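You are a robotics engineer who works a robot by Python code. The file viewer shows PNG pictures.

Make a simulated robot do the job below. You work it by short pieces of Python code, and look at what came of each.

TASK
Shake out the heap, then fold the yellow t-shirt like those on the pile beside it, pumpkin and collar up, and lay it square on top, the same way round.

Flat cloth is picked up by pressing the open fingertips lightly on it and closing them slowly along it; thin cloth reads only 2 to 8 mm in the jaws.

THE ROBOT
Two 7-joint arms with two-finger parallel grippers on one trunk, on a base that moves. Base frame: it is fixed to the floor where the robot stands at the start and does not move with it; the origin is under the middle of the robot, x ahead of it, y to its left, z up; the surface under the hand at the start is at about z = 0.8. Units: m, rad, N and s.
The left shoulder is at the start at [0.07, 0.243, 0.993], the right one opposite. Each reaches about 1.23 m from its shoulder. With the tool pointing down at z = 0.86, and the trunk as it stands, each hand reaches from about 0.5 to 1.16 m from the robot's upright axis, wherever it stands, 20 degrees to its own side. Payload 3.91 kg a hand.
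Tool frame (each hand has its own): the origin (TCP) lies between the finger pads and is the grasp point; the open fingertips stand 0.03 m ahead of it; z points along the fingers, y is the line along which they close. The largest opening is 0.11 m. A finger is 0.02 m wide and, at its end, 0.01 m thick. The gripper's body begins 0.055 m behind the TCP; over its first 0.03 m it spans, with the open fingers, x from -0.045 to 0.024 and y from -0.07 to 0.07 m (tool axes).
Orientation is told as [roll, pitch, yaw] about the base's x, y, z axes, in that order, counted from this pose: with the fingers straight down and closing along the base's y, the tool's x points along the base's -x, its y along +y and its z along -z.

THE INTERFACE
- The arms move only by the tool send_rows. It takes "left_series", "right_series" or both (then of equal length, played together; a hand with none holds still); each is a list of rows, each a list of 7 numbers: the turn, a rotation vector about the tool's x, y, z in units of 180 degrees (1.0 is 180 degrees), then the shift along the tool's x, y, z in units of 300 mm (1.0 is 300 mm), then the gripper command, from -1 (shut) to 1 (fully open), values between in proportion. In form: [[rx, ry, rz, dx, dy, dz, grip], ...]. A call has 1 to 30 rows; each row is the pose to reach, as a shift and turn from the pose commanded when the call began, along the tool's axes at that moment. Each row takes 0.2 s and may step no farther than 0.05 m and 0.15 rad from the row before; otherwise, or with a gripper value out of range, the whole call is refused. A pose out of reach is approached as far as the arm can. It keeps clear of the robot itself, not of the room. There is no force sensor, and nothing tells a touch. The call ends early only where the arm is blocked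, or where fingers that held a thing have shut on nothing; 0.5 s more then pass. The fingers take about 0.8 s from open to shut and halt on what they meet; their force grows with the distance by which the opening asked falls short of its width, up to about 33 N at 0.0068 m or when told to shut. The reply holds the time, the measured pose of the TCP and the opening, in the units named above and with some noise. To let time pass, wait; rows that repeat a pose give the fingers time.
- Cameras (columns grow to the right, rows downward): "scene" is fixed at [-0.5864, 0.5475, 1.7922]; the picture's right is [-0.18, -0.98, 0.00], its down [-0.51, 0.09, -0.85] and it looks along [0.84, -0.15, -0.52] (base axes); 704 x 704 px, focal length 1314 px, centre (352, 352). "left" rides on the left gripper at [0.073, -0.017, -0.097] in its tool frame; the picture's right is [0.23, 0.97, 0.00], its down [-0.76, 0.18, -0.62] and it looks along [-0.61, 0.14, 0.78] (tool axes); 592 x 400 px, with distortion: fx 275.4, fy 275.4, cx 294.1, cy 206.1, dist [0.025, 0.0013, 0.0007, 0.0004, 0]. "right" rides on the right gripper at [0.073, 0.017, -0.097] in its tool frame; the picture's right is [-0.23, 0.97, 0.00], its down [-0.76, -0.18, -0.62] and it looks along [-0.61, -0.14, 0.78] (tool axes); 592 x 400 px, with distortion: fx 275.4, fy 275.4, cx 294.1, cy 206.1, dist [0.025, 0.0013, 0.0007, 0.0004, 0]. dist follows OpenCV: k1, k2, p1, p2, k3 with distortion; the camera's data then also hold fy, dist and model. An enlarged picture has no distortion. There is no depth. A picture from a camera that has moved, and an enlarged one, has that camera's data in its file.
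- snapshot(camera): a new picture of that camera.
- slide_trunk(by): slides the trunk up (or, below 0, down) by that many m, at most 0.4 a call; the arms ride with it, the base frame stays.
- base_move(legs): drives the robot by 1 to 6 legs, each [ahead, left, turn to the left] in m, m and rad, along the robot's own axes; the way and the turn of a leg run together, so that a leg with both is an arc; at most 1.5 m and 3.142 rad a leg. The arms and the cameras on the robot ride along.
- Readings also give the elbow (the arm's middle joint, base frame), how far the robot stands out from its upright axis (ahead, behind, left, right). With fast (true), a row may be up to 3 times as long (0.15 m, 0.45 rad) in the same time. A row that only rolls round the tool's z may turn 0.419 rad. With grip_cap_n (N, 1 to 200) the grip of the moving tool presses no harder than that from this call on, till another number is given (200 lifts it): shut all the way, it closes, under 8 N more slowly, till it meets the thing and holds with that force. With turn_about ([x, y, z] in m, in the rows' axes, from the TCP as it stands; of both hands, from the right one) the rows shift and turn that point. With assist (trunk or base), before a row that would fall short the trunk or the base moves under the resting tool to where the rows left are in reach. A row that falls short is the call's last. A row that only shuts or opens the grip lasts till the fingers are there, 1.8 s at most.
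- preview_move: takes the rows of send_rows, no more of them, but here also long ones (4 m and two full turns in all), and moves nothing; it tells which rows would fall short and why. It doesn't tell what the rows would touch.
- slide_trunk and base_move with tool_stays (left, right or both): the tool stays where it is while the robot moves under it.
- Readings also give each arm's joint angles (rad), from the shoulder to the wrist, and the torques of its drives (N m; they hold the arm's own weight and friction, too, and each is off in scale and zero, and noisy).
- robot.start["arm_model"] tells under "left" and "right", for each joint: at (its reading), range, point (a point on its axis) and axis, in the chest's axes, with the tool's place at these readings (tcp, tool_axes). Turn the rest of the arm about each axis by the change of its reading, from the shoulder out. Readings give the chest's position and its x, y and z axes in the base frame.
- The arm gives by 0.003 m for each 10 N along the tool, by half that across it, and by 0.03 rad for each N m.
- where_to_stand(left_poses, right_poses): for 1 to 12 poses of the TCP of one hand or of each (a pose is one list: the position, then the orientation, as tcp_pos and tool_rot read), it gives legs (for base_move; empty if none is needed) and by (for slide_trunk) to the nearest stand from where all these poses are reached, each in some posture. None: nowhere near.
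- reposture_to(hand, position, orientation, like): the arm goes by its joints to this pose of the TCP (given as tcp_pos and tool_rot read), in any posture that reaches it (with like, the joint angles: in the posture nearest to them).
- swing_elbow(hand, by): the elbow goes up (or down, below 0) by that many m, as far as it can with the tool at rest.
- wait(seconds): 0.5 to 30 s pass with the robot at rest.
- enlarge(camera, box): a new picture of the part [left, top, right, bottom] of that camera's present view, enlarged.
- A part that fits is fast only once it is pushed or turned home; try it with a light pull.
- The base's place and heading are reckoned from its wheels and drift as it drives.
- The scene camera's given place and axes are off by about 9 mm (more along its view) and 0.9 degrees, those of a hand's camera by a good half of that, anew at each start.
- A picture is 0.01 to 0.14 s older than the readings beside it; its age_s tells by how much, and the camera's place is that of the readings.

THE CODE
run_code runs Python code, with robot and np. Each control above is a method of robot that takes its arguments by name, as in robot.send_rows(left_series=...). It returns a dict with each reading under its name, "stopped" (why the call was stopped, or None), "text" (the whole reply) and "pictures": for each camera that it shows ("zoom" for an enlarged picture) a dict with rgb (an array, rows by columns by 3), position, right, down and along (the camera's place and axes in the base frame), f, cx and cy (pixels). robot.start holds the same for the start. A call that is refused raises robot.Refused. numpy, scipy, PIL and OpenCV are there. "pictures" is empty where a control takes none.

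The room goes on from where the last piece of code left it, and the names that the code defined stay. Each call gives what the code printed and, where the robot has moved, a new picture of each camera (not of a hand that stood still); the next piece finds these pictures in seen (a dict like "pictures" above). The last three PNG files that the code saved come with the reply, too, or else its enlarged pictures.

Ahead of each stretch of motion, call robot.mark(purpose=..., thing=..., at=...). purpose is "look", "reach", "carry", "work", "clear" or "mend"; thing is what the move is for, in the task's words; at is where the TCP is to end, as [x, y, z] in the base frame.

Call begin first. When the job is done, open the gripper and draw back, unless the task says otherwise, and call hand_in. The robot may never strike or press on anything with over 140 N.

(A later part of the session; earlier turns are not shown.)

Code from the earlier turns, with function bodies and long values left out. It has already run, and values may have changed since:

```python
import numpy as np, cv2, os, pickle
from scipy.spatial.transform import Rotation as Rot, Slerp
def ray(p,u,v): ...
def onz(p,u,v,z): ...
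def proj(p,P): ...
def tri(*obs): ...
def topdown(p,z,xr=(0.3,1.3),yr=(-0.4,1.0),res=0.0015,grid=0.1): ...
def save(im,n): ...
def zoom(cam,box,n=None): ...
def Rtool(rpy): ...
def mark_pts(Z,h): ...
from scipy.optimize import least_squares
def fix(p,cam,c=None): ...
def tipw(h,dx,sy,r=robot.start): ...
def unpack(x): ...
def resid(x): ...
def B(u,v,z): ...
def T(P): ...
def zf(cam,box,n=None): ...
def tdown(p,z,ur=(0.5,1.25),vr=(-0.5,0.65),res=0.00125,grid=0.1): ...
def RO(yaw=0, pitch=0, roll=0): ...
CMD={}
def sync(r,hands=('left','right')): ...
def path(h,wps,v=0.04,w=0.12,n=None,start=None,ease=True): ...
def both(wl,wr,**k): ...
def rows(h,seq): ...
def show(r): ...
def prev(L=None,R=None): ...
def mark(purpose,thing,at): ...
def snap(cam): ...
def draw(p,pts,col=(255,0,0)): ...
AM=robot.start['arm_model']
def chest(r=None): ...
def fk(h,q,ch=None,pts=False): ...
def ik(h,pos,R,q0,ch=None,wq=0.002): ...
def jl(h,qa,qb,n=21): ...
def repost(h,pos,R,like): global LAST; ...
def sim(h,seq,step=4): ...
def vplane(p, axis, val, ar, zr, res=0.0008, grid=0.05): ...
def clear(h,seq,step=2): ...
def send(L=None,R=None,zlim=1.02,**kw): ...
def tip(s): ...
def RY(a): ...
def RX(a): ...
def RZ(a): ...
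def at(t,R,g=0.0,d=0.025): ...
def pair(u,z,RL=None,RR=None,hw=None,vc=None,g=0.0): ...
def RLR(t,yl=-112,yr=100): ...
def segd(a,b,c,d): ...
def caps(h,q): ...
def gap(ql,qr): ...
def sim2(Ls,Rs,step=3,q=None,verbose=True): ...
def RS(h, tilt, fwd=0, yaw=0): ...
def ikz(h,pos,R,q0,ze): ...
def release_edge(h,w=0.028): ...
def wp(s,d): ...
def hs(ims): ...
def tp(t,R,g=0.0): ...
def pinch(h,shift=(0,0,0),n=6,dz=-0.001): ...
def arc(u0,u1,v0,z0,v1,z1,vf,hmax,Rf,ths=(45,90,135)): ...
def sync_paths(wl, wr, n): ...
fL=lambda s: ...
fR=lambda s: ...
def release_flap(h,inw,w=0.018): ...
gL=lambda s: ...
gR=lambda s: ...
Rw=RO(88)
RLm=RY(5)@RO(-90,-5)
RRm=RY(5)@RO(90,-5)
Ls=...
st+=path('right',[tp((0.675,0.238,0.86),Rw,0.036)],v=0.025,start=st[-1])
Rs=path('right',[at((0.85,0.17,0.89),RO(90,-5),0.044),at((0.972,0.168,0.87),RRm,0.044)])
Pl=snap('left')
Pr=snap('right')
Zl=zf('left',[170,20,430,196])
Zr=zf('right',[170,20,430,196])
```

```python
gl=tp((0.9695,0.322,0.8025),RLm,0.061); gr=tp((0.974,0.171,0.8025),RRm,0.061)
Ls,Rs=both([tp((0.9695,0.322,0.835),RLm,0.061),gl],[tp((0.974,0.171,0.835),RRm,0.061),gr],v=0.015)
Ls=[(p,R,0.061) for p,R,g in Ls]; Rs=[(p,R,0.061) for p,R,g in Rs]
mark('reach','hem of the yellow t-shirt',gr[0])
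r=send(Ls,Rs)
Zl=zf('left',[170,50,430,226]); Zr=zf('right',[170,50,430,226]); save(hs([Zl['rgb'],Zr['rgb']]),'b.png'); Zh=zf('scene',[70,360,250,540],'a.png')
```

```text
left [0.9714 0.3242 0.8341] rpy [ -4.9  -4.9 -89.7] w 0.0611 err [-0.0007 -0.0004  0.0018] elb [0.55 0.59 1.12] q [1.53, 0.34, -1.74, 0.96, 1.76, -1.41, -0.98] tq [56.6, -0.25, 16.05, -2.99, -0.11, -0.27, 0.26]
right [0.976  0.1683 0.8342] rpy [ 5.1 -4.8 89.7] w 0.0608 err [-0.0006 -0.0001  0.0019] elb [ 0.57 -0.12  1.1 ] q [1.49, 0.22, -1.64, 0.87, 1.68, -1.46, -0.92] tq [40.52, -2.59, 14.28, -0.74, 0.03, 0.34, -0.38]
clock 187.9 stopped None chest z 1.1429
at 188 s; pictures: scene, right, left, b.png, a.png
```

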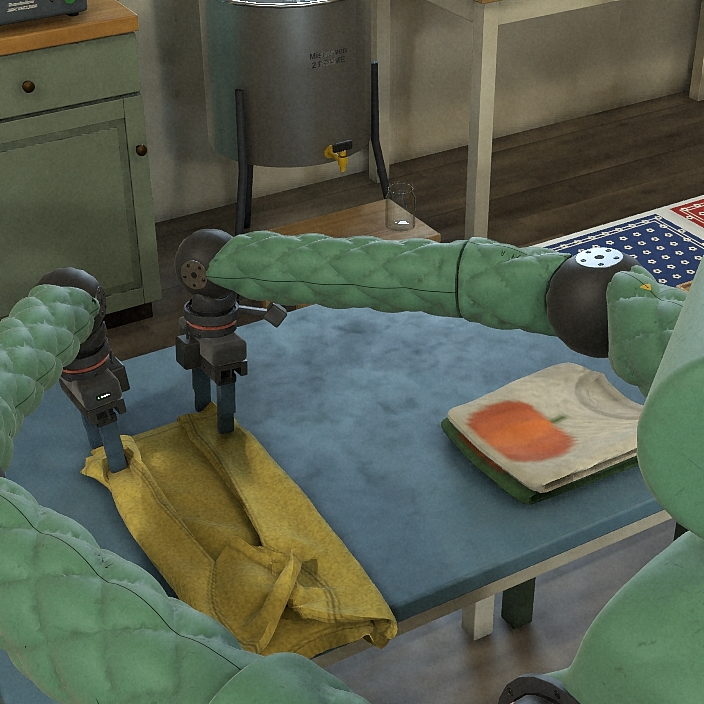

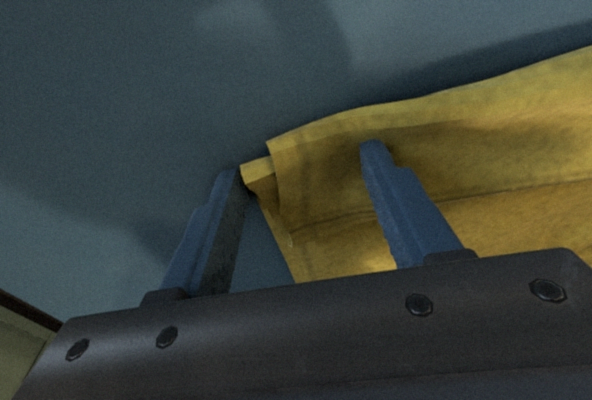

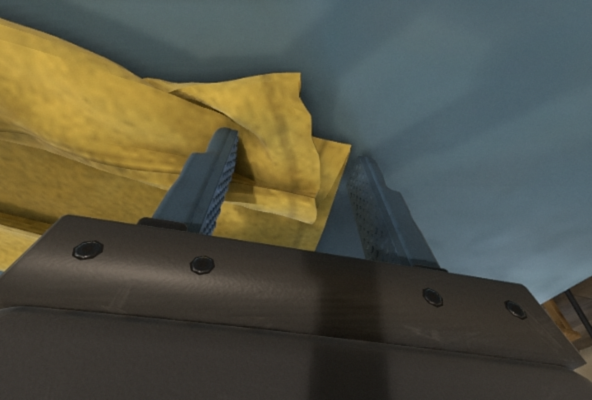

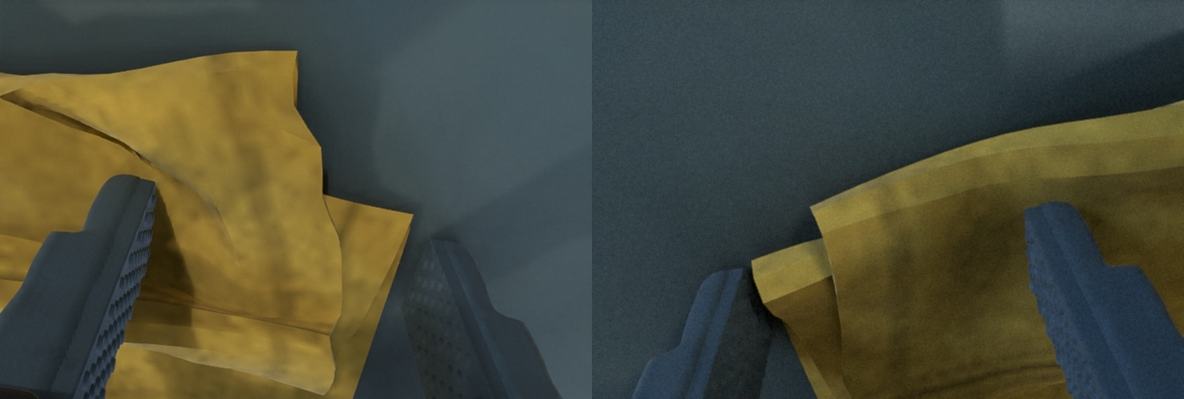

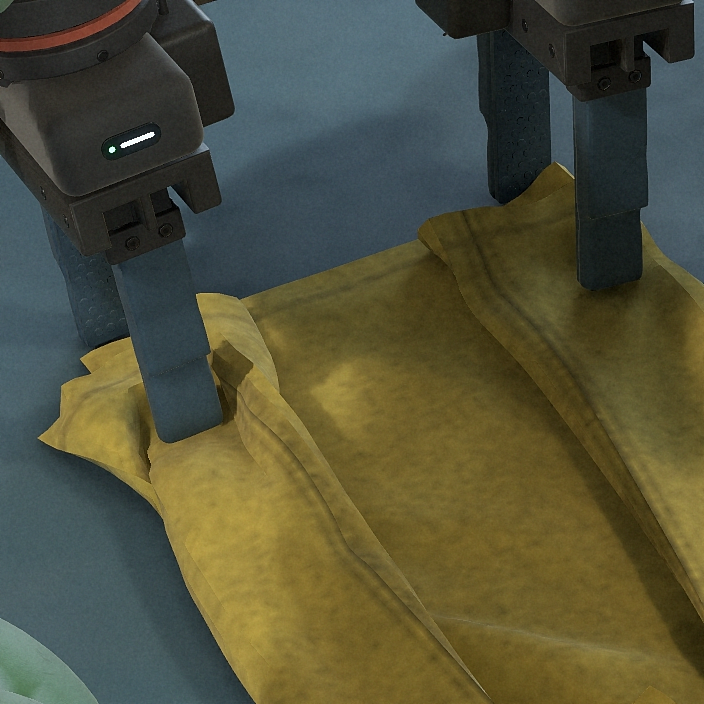

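```python
r=send(pinch('left',(-0.026,0,0),n=8,dz=0.0),pinch('right',(-0.026,0,0),n=8,dz=0.0))
Zl=zf('left',[170,50,430,226]); Zr=zf('right',[170,50,430,226]); save(hs([Zl['rgb'],Zr['rgb']]),'b.png'); Zh=zf('scene',[70,360,250,540],'a.png')
```

```text
left [0.9459 0.3239 0.8341] rpy [ -5.2  -4.8 -89.8] w 0.0086 err [-0.0002 -0.0007  0.0018] elb [0.54 0.62 1.12] q [1.54, 0.39, -1.74, 1.07, 1.75, -1.41, -0.92] tq [55.26, 0.02, 16.73, -2.79, -0.1, -0.42, 0.18]
right [0.95   0.169  0.8348] rpy [ 5.  -4.9 89.8] w 0.006 err [-0.0006  0.0006  0.0025] elb [ 0.56 -0.15  1.1 ] q [1.5, 0.27, -1.66, 1.0, 1.69, -1.44, -0.86] tq [37.35, 1.0, 14.15, -2.15, -0.13, -0.12, -0.22]
clock 190.1 stopped None chest z 1.1427
at 190 s; pictures: scene, right, left, b.png, a.png
```

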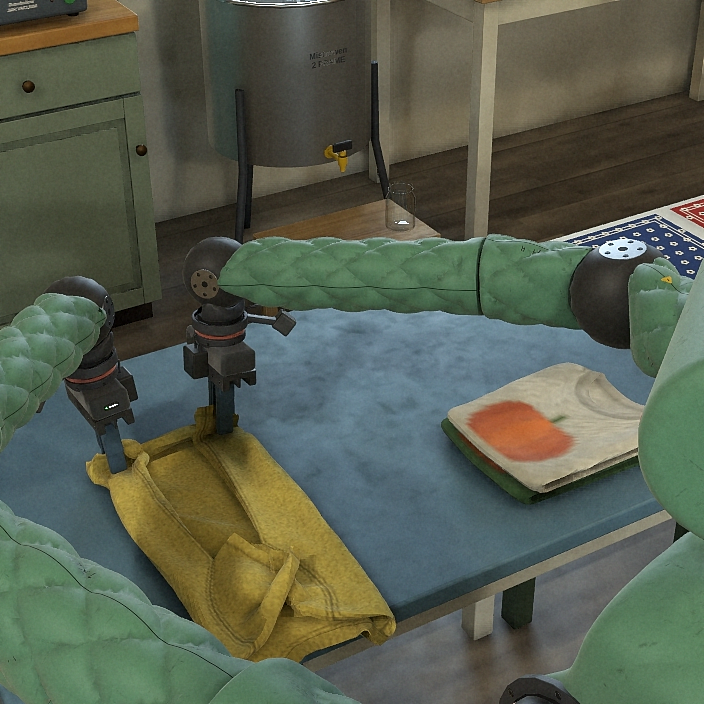

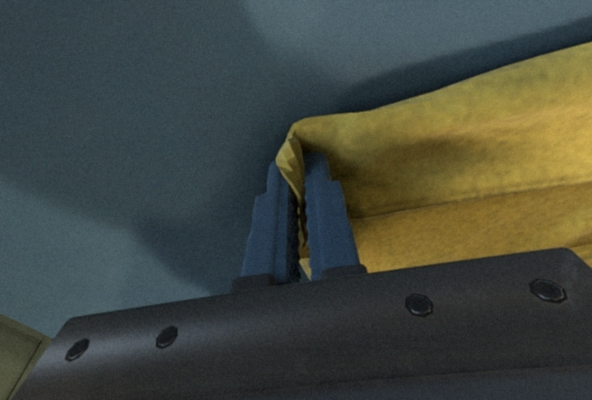

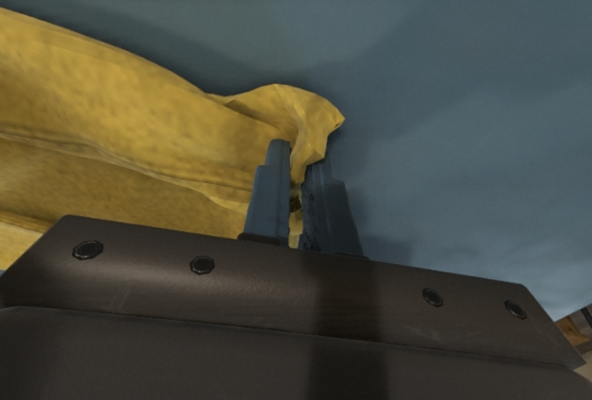

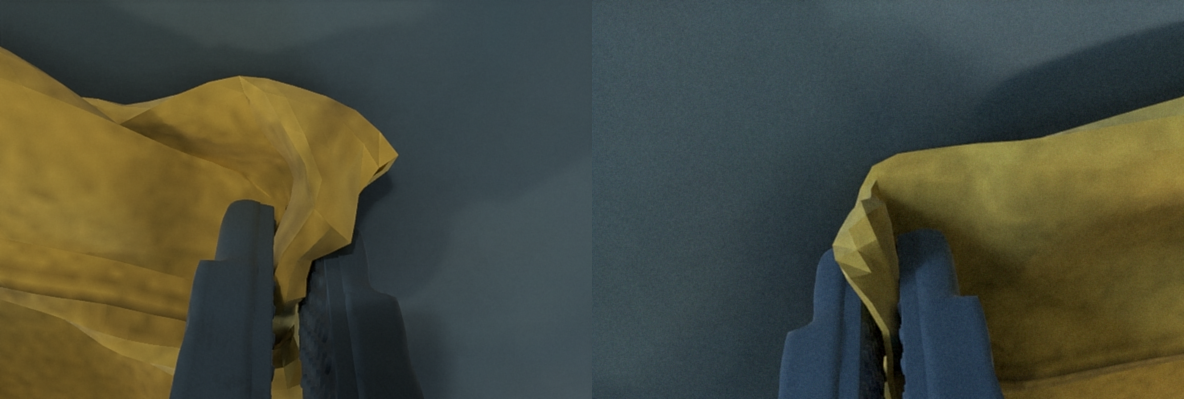

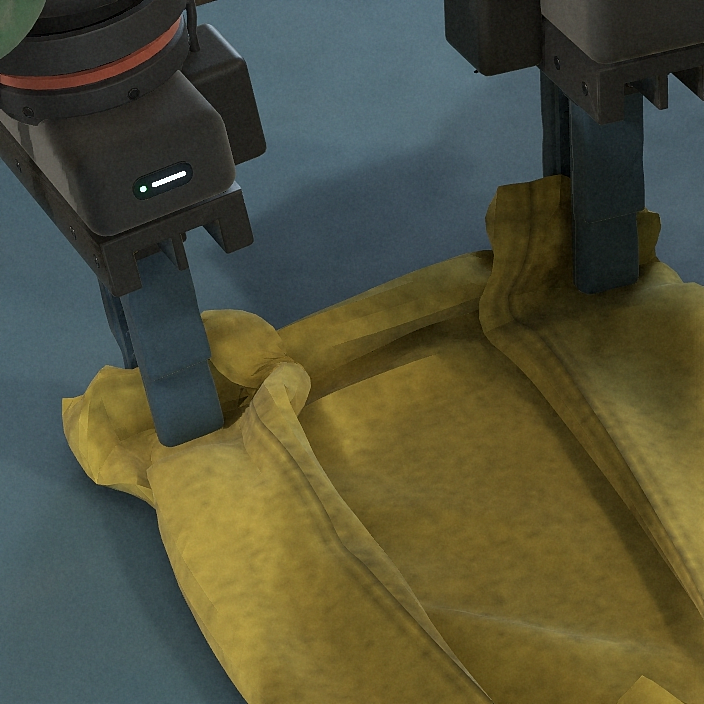

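```python
def RM(h,t,lean=-5): return RY(-t)@RO(-90 if h=='left' else 90,lean)
A=[(0.938,0.835,-3),(0.885,0.915,8),(0.79,0.965,20),(0.69,0.935,32),(0.625,0.875,42),(0.598,0.834,46)]
wl=[tp((u,0.322+0.008*i/5,z),RM('left',t)) for i,(u,z,t) in enumerate(A)]
wr=[tp((u+0.004,0.171+0.008*i/5,z),RM('right',t)) for i,(u,z,t) in enumerate(A)]
Ls,Rs=sync_paths(wl,wr,24)
print(max(np.linalg.norm(Ls[i+1][0]-Ls[i][0]) for i in range(23)))
sim2(Ls,Rs,3); prev(Ls,Rs); sim('left',Ls,6); sim('right',Rs,6)
```

```text
0.03271865104552602
gap [0.05, 0.05, 0.05, 0.05, 0.05, 0.05, 0.05, 0.05, 0.05] err [0. 0.] elbow z [1.1  1.08] 
  qL [1.47, 0.88, -1.86, 2.41, 0.42, -1.35, 0.14] qR [1.47, 0.62, -1.84, 2.33, 0.47, -1.49, 0.25]
every row is in reach
left [ 1.53  0.38 -1.74  1.04  1.75 -1.4  -0.94] 0.0 elb [0.55 0.61 1.11] wr [0.96 0.34 1.02]
left [ 1.62  0.51 -1.73  1.33  1.66 -1.34 -0.77] 0.0 elb [0.53 0.67 1.16] wr [0.9  0.34 1.1 ]
left [ 1.7   0.76 -1.69  1.95  1.29 -1.27 -0.35] 0.0 elb [0.45 0.79 1.19] wr [0.68 0.34 1.16]
left [ 1.52  0.88 -1.75  2.36  0.66 -1.33  0.02] 0.0 elb [0.41 0.84 1.12] wr [0.48 0.35 1.04]
left [ 1.42  0.89 -1.81  2.41  0.42 -1.36  0.11] 0.0 elb [0.4  0.84 1.08] wr [0.44 0.35 0.99]
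right [ 1.49  0.26 -1.66  0.96  1.69 -1.44 -0.87] 0.0 elb [ 0.57 -0.14  1.09] wr [0.97 0.15 1.02]
right [ 1.58  0.38 -1.65  1.26  1.6  -1.39 -0.69] 0.0 elb [ 0.55 -0.21  1.14] wr [0.9  0.15 1.1 ]
right [ 1.65  0.59 -1.62  1.88  1.25 -1.35 -0.25] 0.0 elb [ 0.51 -0.31  1.17] wr [0.68 0.16 1.16]
right [ 1.5   0.65 -1.72  2.28  0.67 -1.46  0.13] 0.0 elb [ 0.49 -0.34  1.1 ] wr [0.49 0.16 1.04]
right [ 1.43  0.63 -1.79  2.33  0.46 -1.51  0.21] 0.0 elb [ 0.49 -0.33  1.06] wr [0.44 0.16 0.99]
at 190 s; pictures: scene
```

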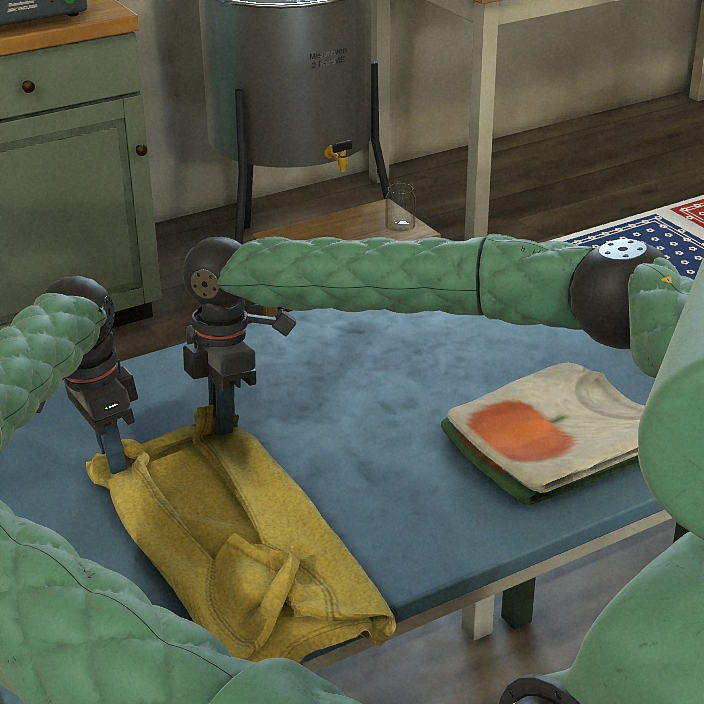

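```python
mark('work','yellow t-shirt, folded in half from the hem',Rs[-1][0])
r=send(Ls[:12],Rs[:12],zlim=1.03)
Zh=zf('scene',[60,300,420,660],'a.png')
```

```text
left [0.7789 0.3269 0.994 ] rpy [ 20.2  -4.8 -91.7] w 0.0075 err [-0.0009 -0.0009  0.0009] elb [0.45 0.77 1.23] q [1.78, 0.72, -1.77, 1.86, 1.4, -1.24, -0.4] tq [46.26, -2.76, 21.42, -3.96, -0.54, -0.3, 0.14]
right [0.7826 0.1707 0.9943] rpy [-19.9  -4.7  91.8] w 0.0049 err [-0.0012 -0.0009  0.0012] elb [ 0.5  -0.3   1.21] q [1.72, 0.57, -1.69, 1.81, 1.37, -1.3, -0.31] tq [34.98, -1.42, 19.86, -2.74, -0.29, 0.21, -0.18]
clock 193.8 stopped None chest z 1.1426
at 194 s; pictures: scene, right, left, a.png
```

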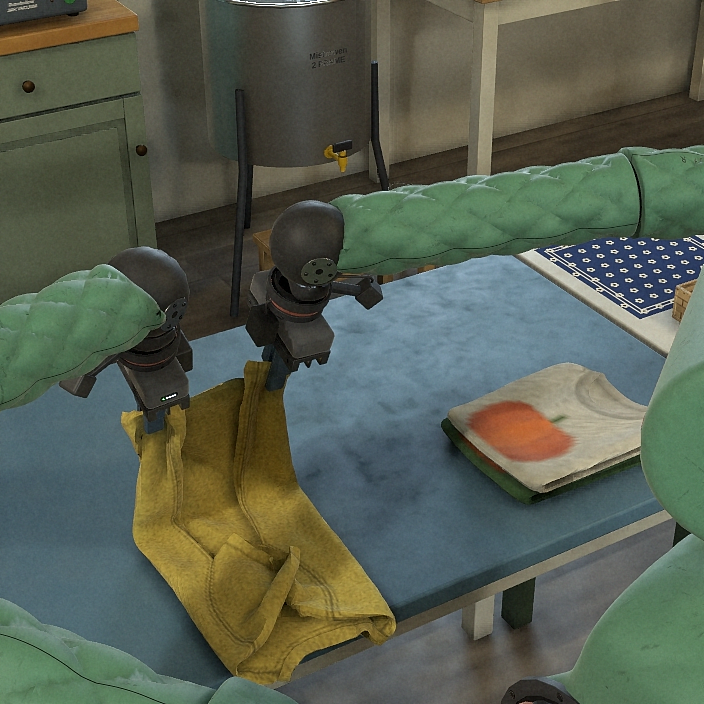

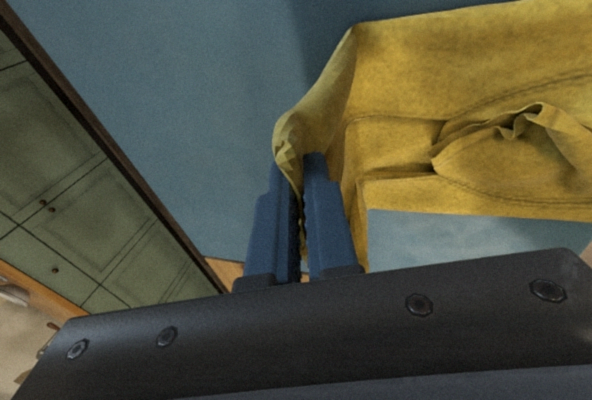

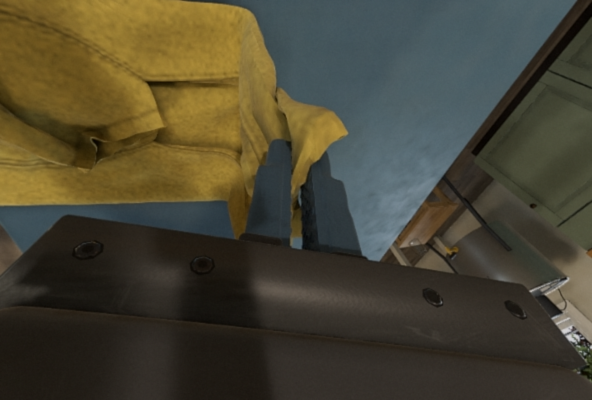

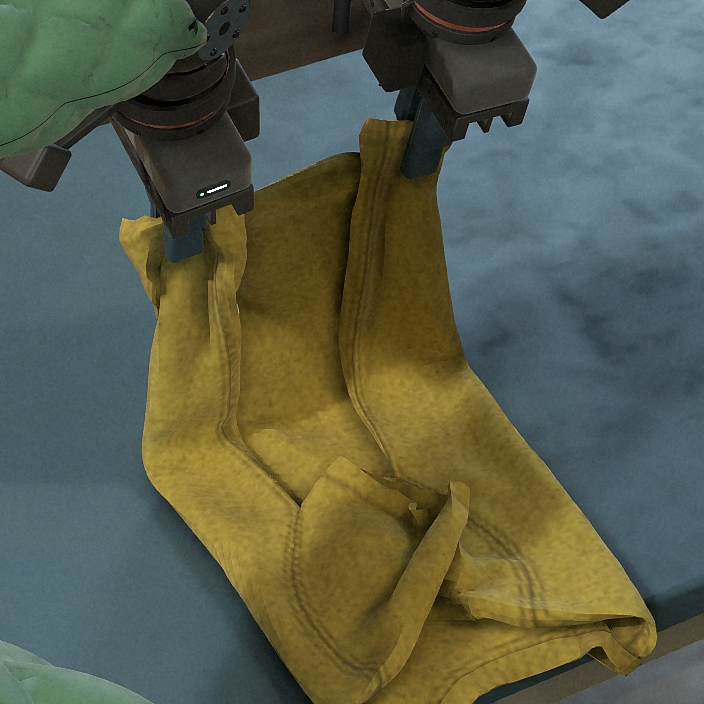

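```python
r=send(Ls[12:],Rs[12:],zlim=1.03)
Ps=snap('scene'); Pl=snap('left'); Pr=snap('right'); Zh=zf('scene',[120,420,404,704],'b.png')
save(hs([tdown(p,0.82,(0.48,0.84),(0.08,0.44),0.0007,0.05) for p in (Ps,Pl,Pr)]),'a.png')
```

```text
left [0.5768 0.3322 0.8549] rpy [ 46.   -3.7 -93.7] w 0.0075 err [ 0.0003 -0.0004  0.0001] elb [0.41 0.83 1.13] q [1.56, 0.86, -1.95, 2.41, 0.43, -1.33, 0.2] tq [34.11, 0.73, 16.57, 2.07, -0.95, -0.36, 0.14]
right [0.5806 0.1754 0.8546] rpy [-46.   -3.5  93.7] w 0.0047 err [ 0.0001 -0.001  -0.0002] elb [ 0.49 -0.32  1.12] q [1.54, 0.61, -1.91, 2.34, 0.48, -1.46, 0.3] tq [26.09, -0.9, 16.63, 2.85, -0.55, -0.08, -0.34]
clock 197.5 stopped None chest z 1.1425
at 198 s; pictures: scene, right, left, b.png, a.png
```

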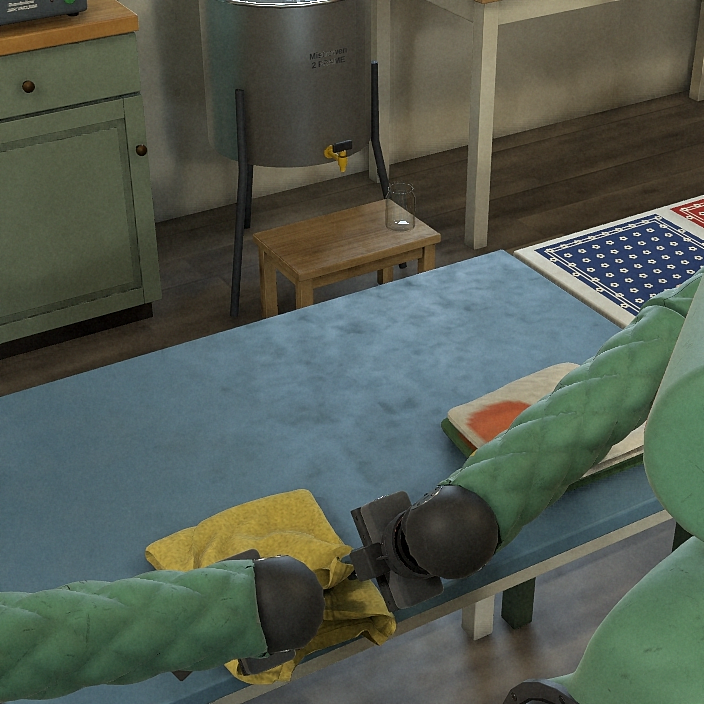

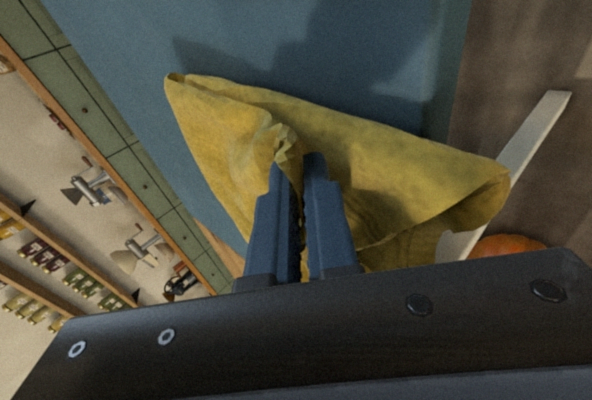

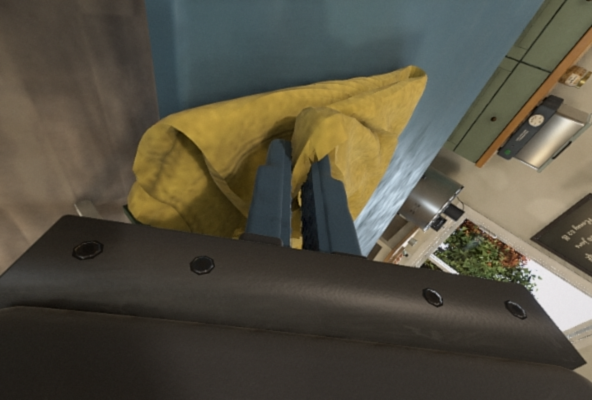

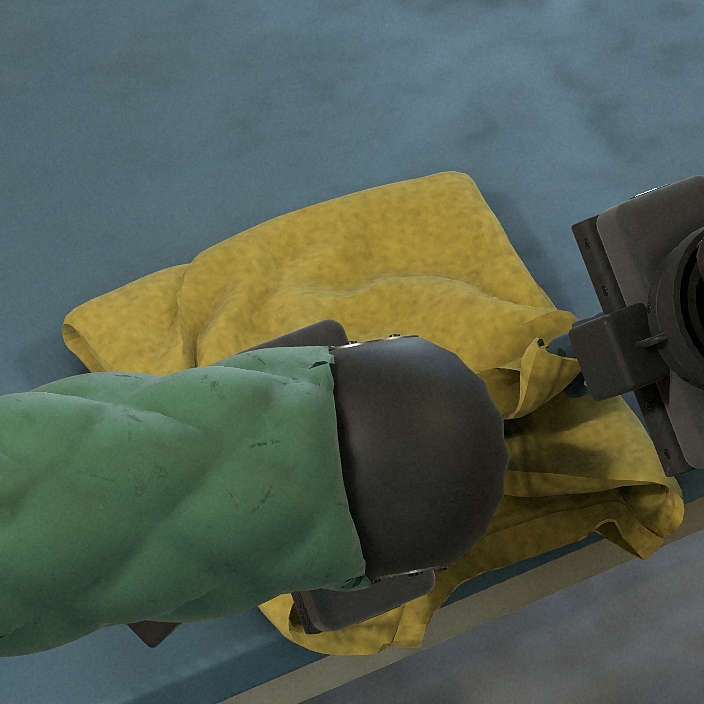

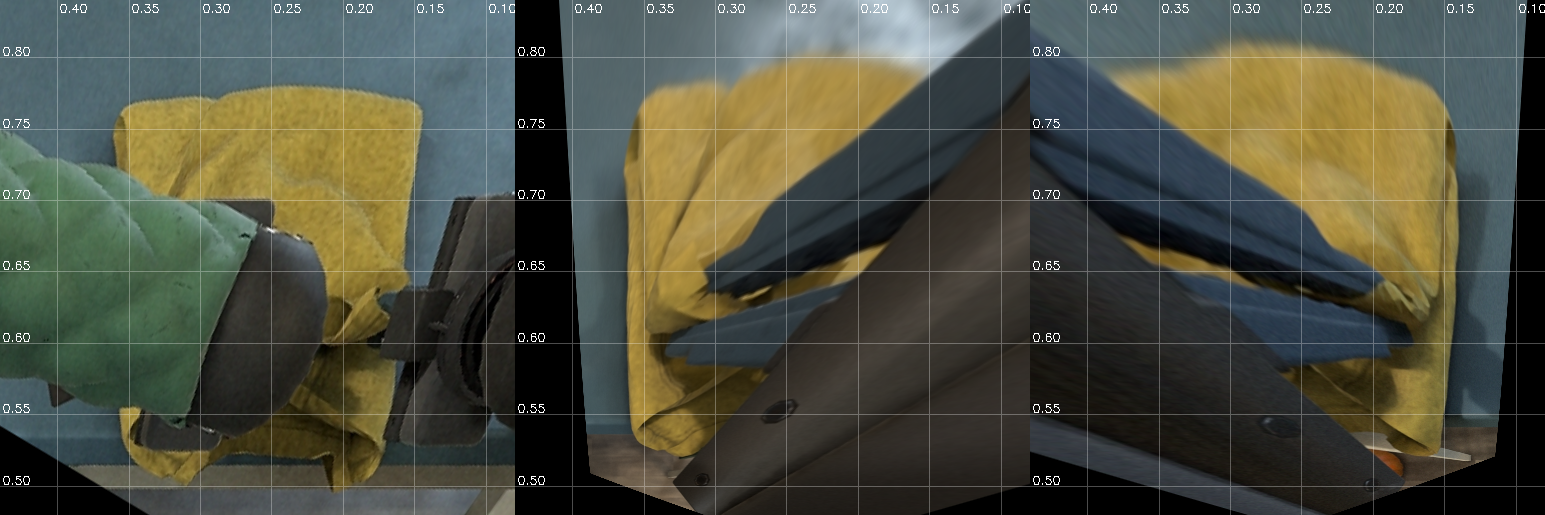

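```python
Zl=zf('left',[100,40,440,270]); Zr=zf('right',[150,50,530,307]); save(np.vstack([Zl['rgb'],Zr['rgb']]),'a.png')
for nm,a,b in [('fold L',(Pl,417,69),(Zh,66,322)),('fold R',(Pr,170,76),(Zh,465,173)),('shoulder R',(Pr,508,170),(Zh,680,490)),('shoulder L',(Pl,150,128),(Zh,262,605)),('collar L',(Pl,130,212),(Zh,420,648))]:
    X,e=tri(a,b); print(nm,T(X).round(3),e)
print('table edge',[T(onz(Pl,*uv,0.801))[:2].round(3) for uv in ((172,10),(176,100))],[T(onz(Pr,*uv,0.801))[:2].round(3) for uv in ((440,10),(421,120))])
```

```text
fold L [0.775 0.351 0.807] [0.0013, 0.0013]
fold R [0.761 0.147 0.818] [0.0028, 0.0028]
shoulder R [0.527 0.166 0.81 ] [0.0034, 0.0034]
shoulder L [0.524 0.369 0.848] [0.0035, 0.0035]
collar L [0.526 0.296 0.793] [0.0029, 0.0029]
table edge [array([0.553, 0.384]), array([0.552, 0.353])] [array([0.556, 0.119]), array([0.559, 0.156])]
at 198 s; pictures: a.png
```

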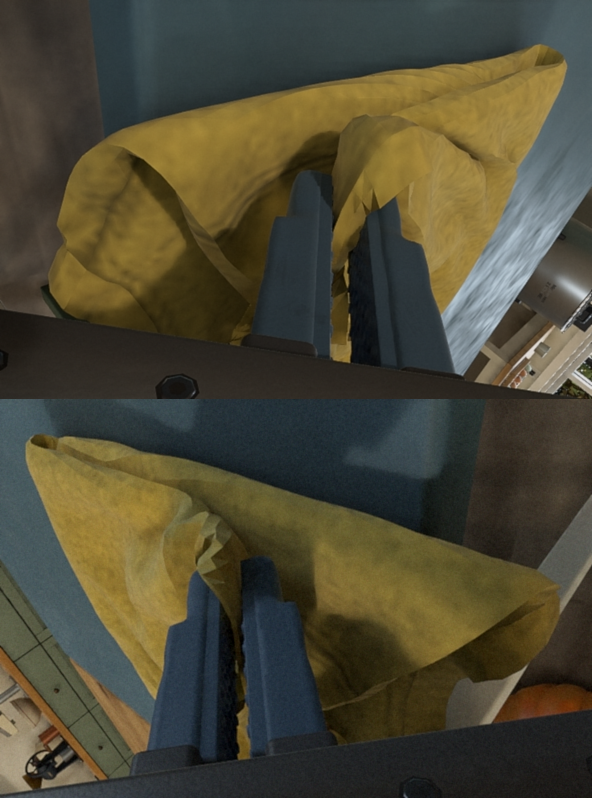

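```python
wl=[tp((0.585,0.331,0.834),RM('left',46)),tp((0.572,0.332,0.826),RM('left',45))]
wr=[tp((0.589,0.180,0.834),RM('right',46)),tp((0.576,0.181,0.826),RM('right',45))]
Ls,Rs=sync_paths(wl,wr,5); prev(Ls,Rs)
mark('work','yellow t-shirt, hem laid on the shoulders',Rs[-1][0])
r=send(Ls,Rs,zlim=1.03)
Ps=snap('scene'); Pl=snap('left'); Pr=snap('right'); Zh=zf('scene',[120,420,404,704],'b.png')
Zl=zf('left',[100,40,440,270]); Zr=zf('right',[150,50,530,307]); save(np.vstack([Zl['rgb'],Zr['rgb']]),'a.png')
```

```text
every row is in reach
left [0.5507 0.3345 0.8466] rpy [ 45.3  -3.4 -93.7] w 0.0075 err [-0.0002 -0.0002 -0.0005] elb [0.41 0.83 1.12] q [1.54, 0.86, -1.96, 2.46, 0.4, -1.36, 0.22] tq [34.08, 1.09, 16.4, 2.71, -0.88, -0.55, 0.22]
right [0.5549 0.1773 0.8475] rpy [-45.2  -3.3  93.6] w 0.0047 err [ 0.0001 -0.0011  0.0004] elb [ 0.5  -0.32  1.11] q [1.52, 0.6, -1.92, 2.38, 0.48, -1.5, 0.33] tq [28.04, -0.02, 15.53, 4.35, -0.65, -0.04, -0.29]
clock 198.9 stopped None chest z 1.1425
at 199 s; pictures: scene, right, left, b.png, a.png
```

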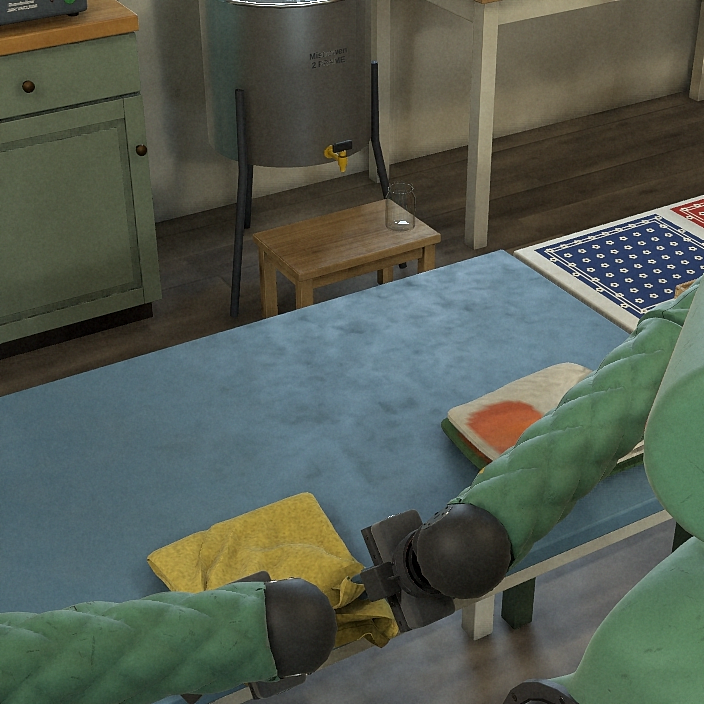

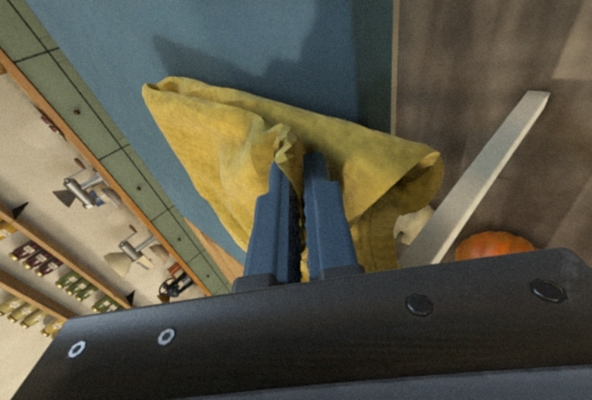

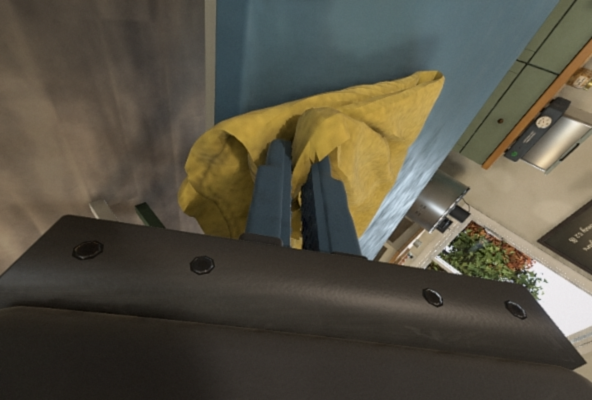

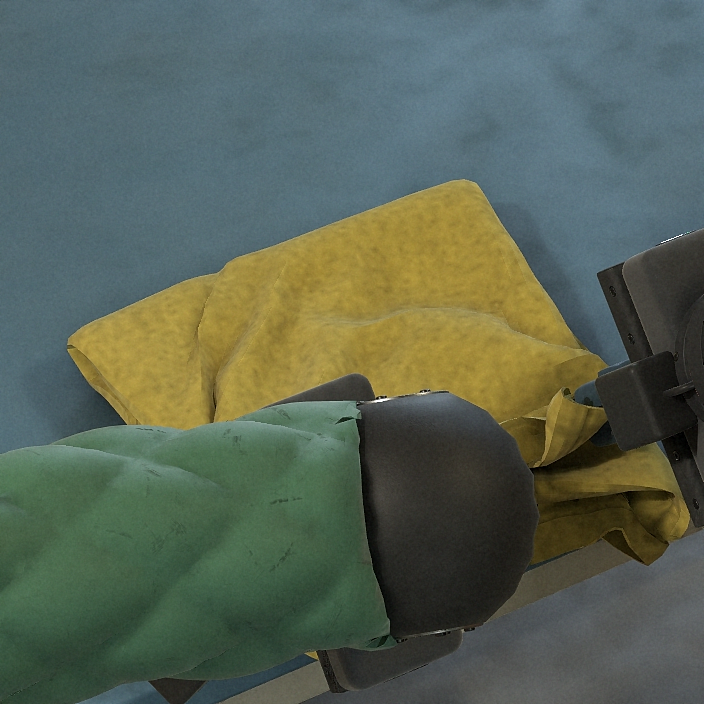

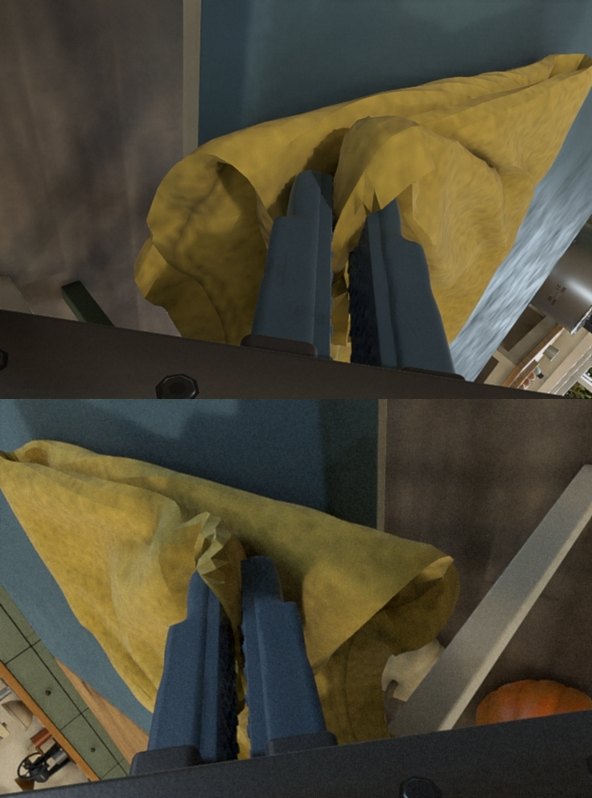

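```python
def caps(h,q,ch=None):
    p,R,J=fk(h,q,ch,pts=True); m=(J[3]+J[5])/2
    return [(J[1],J[3],0.062),(J[3],m,0.05),(m,J[5],0.042),(J[5],p-R[:,2]*0.10,0.045),(p-R[:,2]*0.08+R[:,1]*0.045-R[:,0]*0.01,p-R[:,2]*0.08-R[:,1]*0.045-R[:,0]*0.01,0.038),(p-R[:,2]*0.097+R[:,0]*0.073,p-R[:,2]*0.14+R[:,0]*0.06,0.022),(p-R[:,2]*0.06,p+R[:,2]*0.025,0.016)]
def gap(ql,qr,ch=None): return min(segd(a,b,c,d)-r1-r2 for a,b,r1 in caps('left',ql,ch) for c,d,r2 in caps('right',qr,ch))
def mkch(u,v,hd,z): return np.array([u+0.007,v,z]),RZ(hd)@RY(0.4)
def ikc(h,pos,R,q0,ch,ze=None):
    rg=np.array(AM[h]['range']); q0=np.clip(q0,rg[:,0]+0.051,rg[:,1]-0.051)
    def f(q):
        p,Rt,J=fk(h,q,ch,pts=True); return np.concatenate([p-pos,0.3*Rot.from_matrix(R.T@Rt).as_rotvec(),0.002*(q-q0),[0.02*(J[3][2]-ze)] if ze else []])
    s=least_squares(f,q0,bounds=(rg[:,0]+0.05,rg[:,1]-0.05)); return s.x,np.linalg.norm(s.fun[:6])
def PL(h,t,lean=-5): return RX(t)@RO(-180 if h=='left' else 0,lean)
print(chest()[0])
ql0=np.array([1.8,0.3,-2.0,1.5,1.5,-1.4,-2.0]); qr0=np.array([1.7,0.6,-1.8,1.7,1.7,-1.2,1.0])
for (ub,vb,hd,zc) in [(0.05,-0.1,0,1.14),(0.05,-0.25,0,1.14),(0.05,-0.25,0,1.3),(0.1,-0.1,0,1.3),(0.1,-0.25,0,1.3),(0.1,-0.4,0,1.3),(0.1,-0.4,20,1.3),(0.15,-0.15,-15,1.3)]:
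    ch=mkch(ub,vb,hd,zc)
    for t in (30,45):
        a=tp((0.785,-0.28,0.855),PL('left',t)); b=tp((0.633,-0.28,0.855),PL('right',t)); o=[]
        for dz in (0.05,0.2):
            ql,e1=ikc('left',a[0],a[1],ql0,ch,zc+dz); qr,e2=ikc('right',b[0],b[1],qr0,ch,zc-0.05)
            o.append(f'gap {gap(ql,qr,ch):.3f} e {e1:.3f} {e2:.3f} qL {ql.round(1).tolist()} elbL {fk("left",ql,ch,pts=True)[2][3].round(2).tolist()}')
        print((ub,vb,hd,zc),t,*o,sep=' | ')
```

```text
[-0.02993511  0.20167414  1.1425    ]
(0.05, -0.1, 0, 1.14) | 30 | gap 0.075 e 0.000 0.000 qL [1.7, -0.1, -1.9, 1.3, 1.8, -1.8, -1.8] elbL [0.65, 0.06, 1.19] | gap 0.075 e 0.000 0.000 qL [1.9, -0.2, -2.3, 1.3, 2.1, -1.5, -1.9] elbL [0.62, 0.0, 1.3]
(0.05, -0.1, 0, 1.14) | 45 | gap 0.075 e 0.000 0.000 qL [1.7, -0.2, -2.0, 1.2, 1.8, -2.0, -1.8] elbL [0.64, 0.0, 1.19] | gap 0.075 e 0.000 0.000 qL [1.9, -0.3, -2.4, 1.2, 2.1, -1.7, -1.9] elbL [0.6, -0.07, 1.28]
(0.05, -0.25, 0, 1.14) | 30 | gap 0.075 e 0.000 0.000 qL [1.7, 0.2, -1.9, 1.6, 1.7, -1.8, -1.8] elbL [0.65, 0.06, 1.2] | gap 0.075 e 0.000 0.000 qL [1.9, 0.1, -2.3, 1.6, 1.9, -1.5, -1.9] elbL [0.63, -0.01, 1.32]
(0.05, -0.25, 0, 1.14) | 45 | gap 0.075 e 0.000 0.000 qL [1.7, 0.1, -2.0, 1.5, 1.7, -2.0, -1.8] elbL [0.66, 0.0, 1.2] | gap 0.075 e 0.000 0.000 qL [1.9, -0.1, -2.3, 1.5, 2.0, -1.7, -1.8] elbL [0.63, -0.08, 1.31]
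(0.05, -0.25, 0, 1.3) | 30 | gap 0.075 e 0.000 0.000 qL [1.7, 0.1, -2.2, 1.5, 1.7, -1.5, -1.8] elbL [0.66, -0.01, 1.34] | gap 0.075 e 0.000 0.000 qL [1.8, -0.1, -2.5, 1.5, 2.0, -1.2, -1.9] elbL [0.64, -0.09, 1.42]
(0.05, -0.25, 0, 1.3) | 45 | gap 0.075 e 0.000 0.000 qL [1.7, -0.1, -2.3, 1.4, 1.8, -1.6, -1.8] elbL [0.66, -0.08, 1.33] | gap 0.075 e 0.000 0.000 qL [1.8, -0.2, -2.5, 1.4, 2.0, -1.5, -1.8] elbL [0.64, -0.13, 1.38]
(0.1, -0.1, 0, 1.3) | 30 | gap 0.075 e 0.000 0.000 qL [1.7, -0.2, -2.2, 1.3, 1.9, -1.5, -1.7] elbL [0.7, 0.01, 1.33] | gap 0.075 e 0.000 0.000 qL [1.8, -0.4, -2.5, 1.3, 2.2, -1.3, -1.8] elbL [0.66, -0.07, 1.4]
(0.1, -0.1, 0, 1.3) | 45 | gap 0.075 e 0.000 0.000 qL [1.7, -0.3, -2.3, 1.2, 1.9, -1.7, -1.8] elbL [0.67, -0.06, 1.32] | gap 0.075 e 0.000 0.000 qL [1.7, -0.4, -2.4, 1.2, 2.0, -1.6, -1.8] elbL [0.67, -0.07, 1.33]
(0.1, -0.25, 0, 1.3) | 30 | gap 0.075 e 0.000 0.000 qL [1.7, 0.1, -2.2, 1.6, 1.7, -1.5, -1.7] elbL [0.71, 0.0, 1.34] | gap 0.075 e 0.000 0.000 qL [1.9, -0.1, -2.5, 1.6, 2.0, -1.2, -1.8] elbL [0.69, -0.1, 1.43]
(0.1, -0.25, 0, 1.3) | 45 | gap 0.075 e 0.000 0.000 qL [1.7, -0.1, -2.3, 1.5, 1.8, -1.6, -1.7] elbL [0.71, -0.07, 1.34] | gap 0.075 e 0.000 0.000 qL [1.8, -0.2, -2.5, 1.5, 2.0, -1.4, -1.7] elbL [0.69, -0.14, 1.4]
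(0.1, -0.4, 0, 1.3) | 30 | gap 0.075 e 0.000 0.000 qL [1.7, 0.3, -2.2, 1.8, 1.6, -1.5, -1.7] elbL [0.69, -0.01, 1.35] | gap 0.075 e 0.000 0.000 qL [1.9, 0.2, -2.5, 1.8, 1.8, -1.2, -1.8] elbL [0.69, -0.09, 1.43]
(0.1, -0.4, 0, 1.3) | 45 | gap 0.075 e 0.000 0.000 qL [1.7, 0.2, -2.3, 1.7, 1.6, -1.6, -1.7] elbL [0.7, -0.08, 1.34] | gap 0.075 e 0.000 0.000 qL [1.8, 0.1, -2.5, 1.7, 1.8, -1.4, -1.7] elbL [0.7, -0.14, 1.4]
(0.1, -0.4, 20, 1.3) | 30 | gap 0.075 e 0.000 0.000 qL [1.7, -0.1, -2.2, 1.5, 1.6, -1.4, -1.9] elbL [0.61, -0.03, 1.34] | gap 0.075 e 0.000 0.000 qL [1.9, -0.3, -2.5, 1.5, 1.9, -1.2, -2.0] elbL [0.61, -0.14, 1.43]
(0.1, -0.4, 20, 1.3) | 45 | gap 0.075 e 0.000 0.000 qL [1.7, -0.2, -2.3, 1.5, 1.6, -1.6, -1.9] elbL [0.62, -0.1, 1.34] | gap 0.075 e 0.000 0.000 qL [1.8, -0.4, -2.5, 1.5, 1.9, -1.4, -1.9] elbL [0.62, -0.18, 1.4]
(0.15, -0.15, -15, 1.3) | 30 | gap 0.075 e 0.000 0.000 qL [1.7, 0.2, -2.2, 1.7, 1.8, -1.4, -1.5] elbL [0.82, 0.01, 1.34] | gap 0.075 e 0.000 0.000 qL [1.9, 0.0, -2.5, 1.7, 2.0, -1.2, -1.6] elbL [0.78, -0.08, 1.44]
(0.15, -0.15, -15, 1.3) | 45 | gap 0.075 e 0.000 0.000 qL [1.7, 0.1, -2.3, 1.6, 1.9, -1.6, -1.5] elbL [0.81, -0.06, 1.34] | gap 0.075 e 0.000 0.000 qL [1.8, -0.1, -2.5, 1.6, 2.1, -1.4, -1.6] elbL [0.78, -0.13, 1.4]
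at 199 s; pictures: none, as the robot has not moved
```

```python
mark('reach','collar end of the folded yellow t-shirt',CMD['right'][0])
r=robot.slide_trunk(by=0.15,tool_stays='both'); LAST=r; show(r); sync(r)
def rel(h,v,u0):
    return [tp((u0,v,0.829),RM(h,48),0.016),tp((u0-0.001,v,0.831),RM(h,51),0.022),tp((u0-0.002,v,0.831),RM(h,54),0.022),tp((u0-0.008,v,0.830),RM(h,56),0.022),tp((u0-0.022,v,0.826),RM(h,58),0.022),tp((u0-0.04,v,0.822),RM(h,60),0.022),tp((u0-0.058,v,0.822),RM(h,60),0.022),tp((u0-0.075,v,0.826),RM(h,60),0.03),tp((u0-0.085,v,0.83),RM(h,60),0.04)]
Ls=rel('left',0.332,0.572); Rs=rel('right',0.181,0.576)
sim2(Ls,Rs,2); prev(Ls,Rs)
```

```text
left [0.5512 0.3344 0.8469] rpy [ 45.3  -3.4 -93.7] w 0.0075 err [ 0.0003 -0.0002 -0.0002] elb [0.41 0.81 1.18] q [1.33, 0.8, -2.07, 2.3, 0.13, -1.29, 0.31] tq [34.49, 3.72, 15.72, 5.62, -0.78, -0.63, 0.09]
right [0.5548 0.1777 0.8463] rpy [-45.2  -3.3  93.6] w 0.0047 err [-0.0001 -0.0007 -0.0008] elb [ 0.49 -0.3   1.16] q [1.34, 0.56, -2.05, 2.22, 0.22, -1.42, 0.4] tq [27.14, 2.13, 15.28, 8.6, -0.62, -0.31, -0.61]
clock 202.0 stopped None chest z 1.2899
gap [0.07, 0.07, 0.07, 0.07, 0.07] err [0. 0.] elbow z [1.12 1.1 ] 
  qL [1.18, 0.8, -2.16, 2.4, -0.33, -1.55, 0.4] qR [1.22, 0.5, -2.16, 2.32, -0.16, -1.73, 0.48]
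every row is in reach
at 202 s; pictures: scene
```

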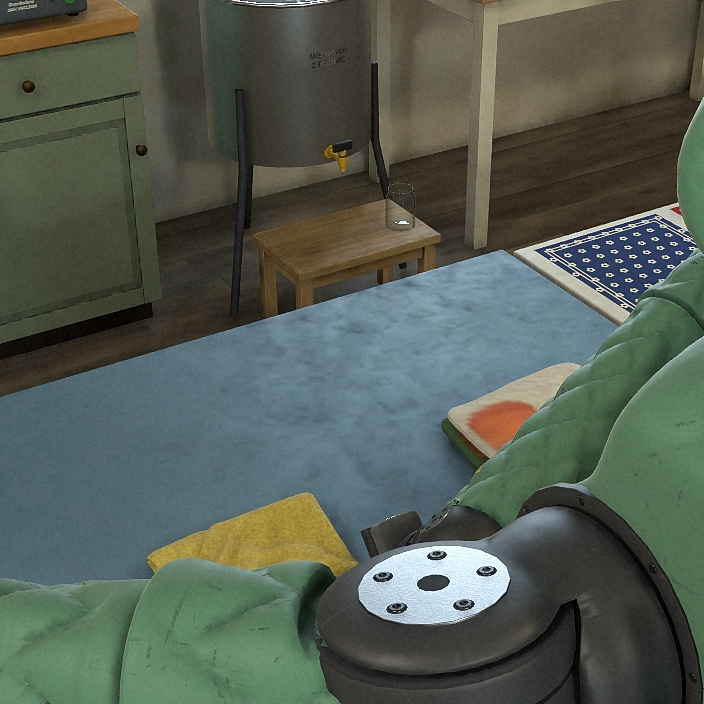

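```python
def rel(h,v,u0):
    return [tp((u0,v,0.829),RM(h,48),0.018),tp((u0-0.001,v,0.832),RM(h,51),0.02),tp((u0-0.002,v,0.833),RM(h,54),0.02),tp((u0-0.008,v,0.833),RM(h,56),0.02),tp((u0-0.022,v,0.832),RM(h,58),0.02),tp((u0-0.04,v,0.831),RM(h,60),0.02),tp((u0-0.058,v,0.83),RM(h,60),0.02),tp((u0-0.075,v,0.83),RM(h,60),0.03),tp((u0-0.085,v,0.828),RM(h,60),0.05)]
Ls=rel('left',0.332,0.572); Rs=rel('right',0.181,0.576)
mark('clear','hem of the yellow t-shirt, let go',Rs[-1][0])
r=send(Ls,Rs,zlim=1.03)
Ps=snap('scene'); Pl=snap('left'); Pr=snap('right')
Zl=zf('left',[240,30,540,233]); Zr=zf('right',[50,30,350,233]); save(hs([Zl['rgb'],Zr['rgb']]),'a.png')
```

```text
left [0.4604 0.3342 0.8431] rpy [ 59.9  -2.9 -94.2] w 0.0504 err [-0.0007 -0.0004  0.0002] elb [0.39 0.81 1.12] q [1.17, 0.79, -2.15, 2.4, -0.33, -1.56, 0.4] tq [29.02, 6.19, 12.23, 8.94, -1.02, -0.76, 0.22]
right [0.4648 0.178  0.8437] rpy [-59.9  -2.7  94.5] w 0.0499 err [-0.0003 -0.0003  0.0008] elb [ 0.48 -0.27  1.11] q [1.22, 0.5, -2.17, 2.33, -0.17, -1.73, 0.48] tq [25.02, 1.93, 13.49, 11.02, -0.78, -0.53, -0.45]
clock 204.2 stopped None chest z 1.292
at 204 s; pictures: scene, right, left, a.png
```

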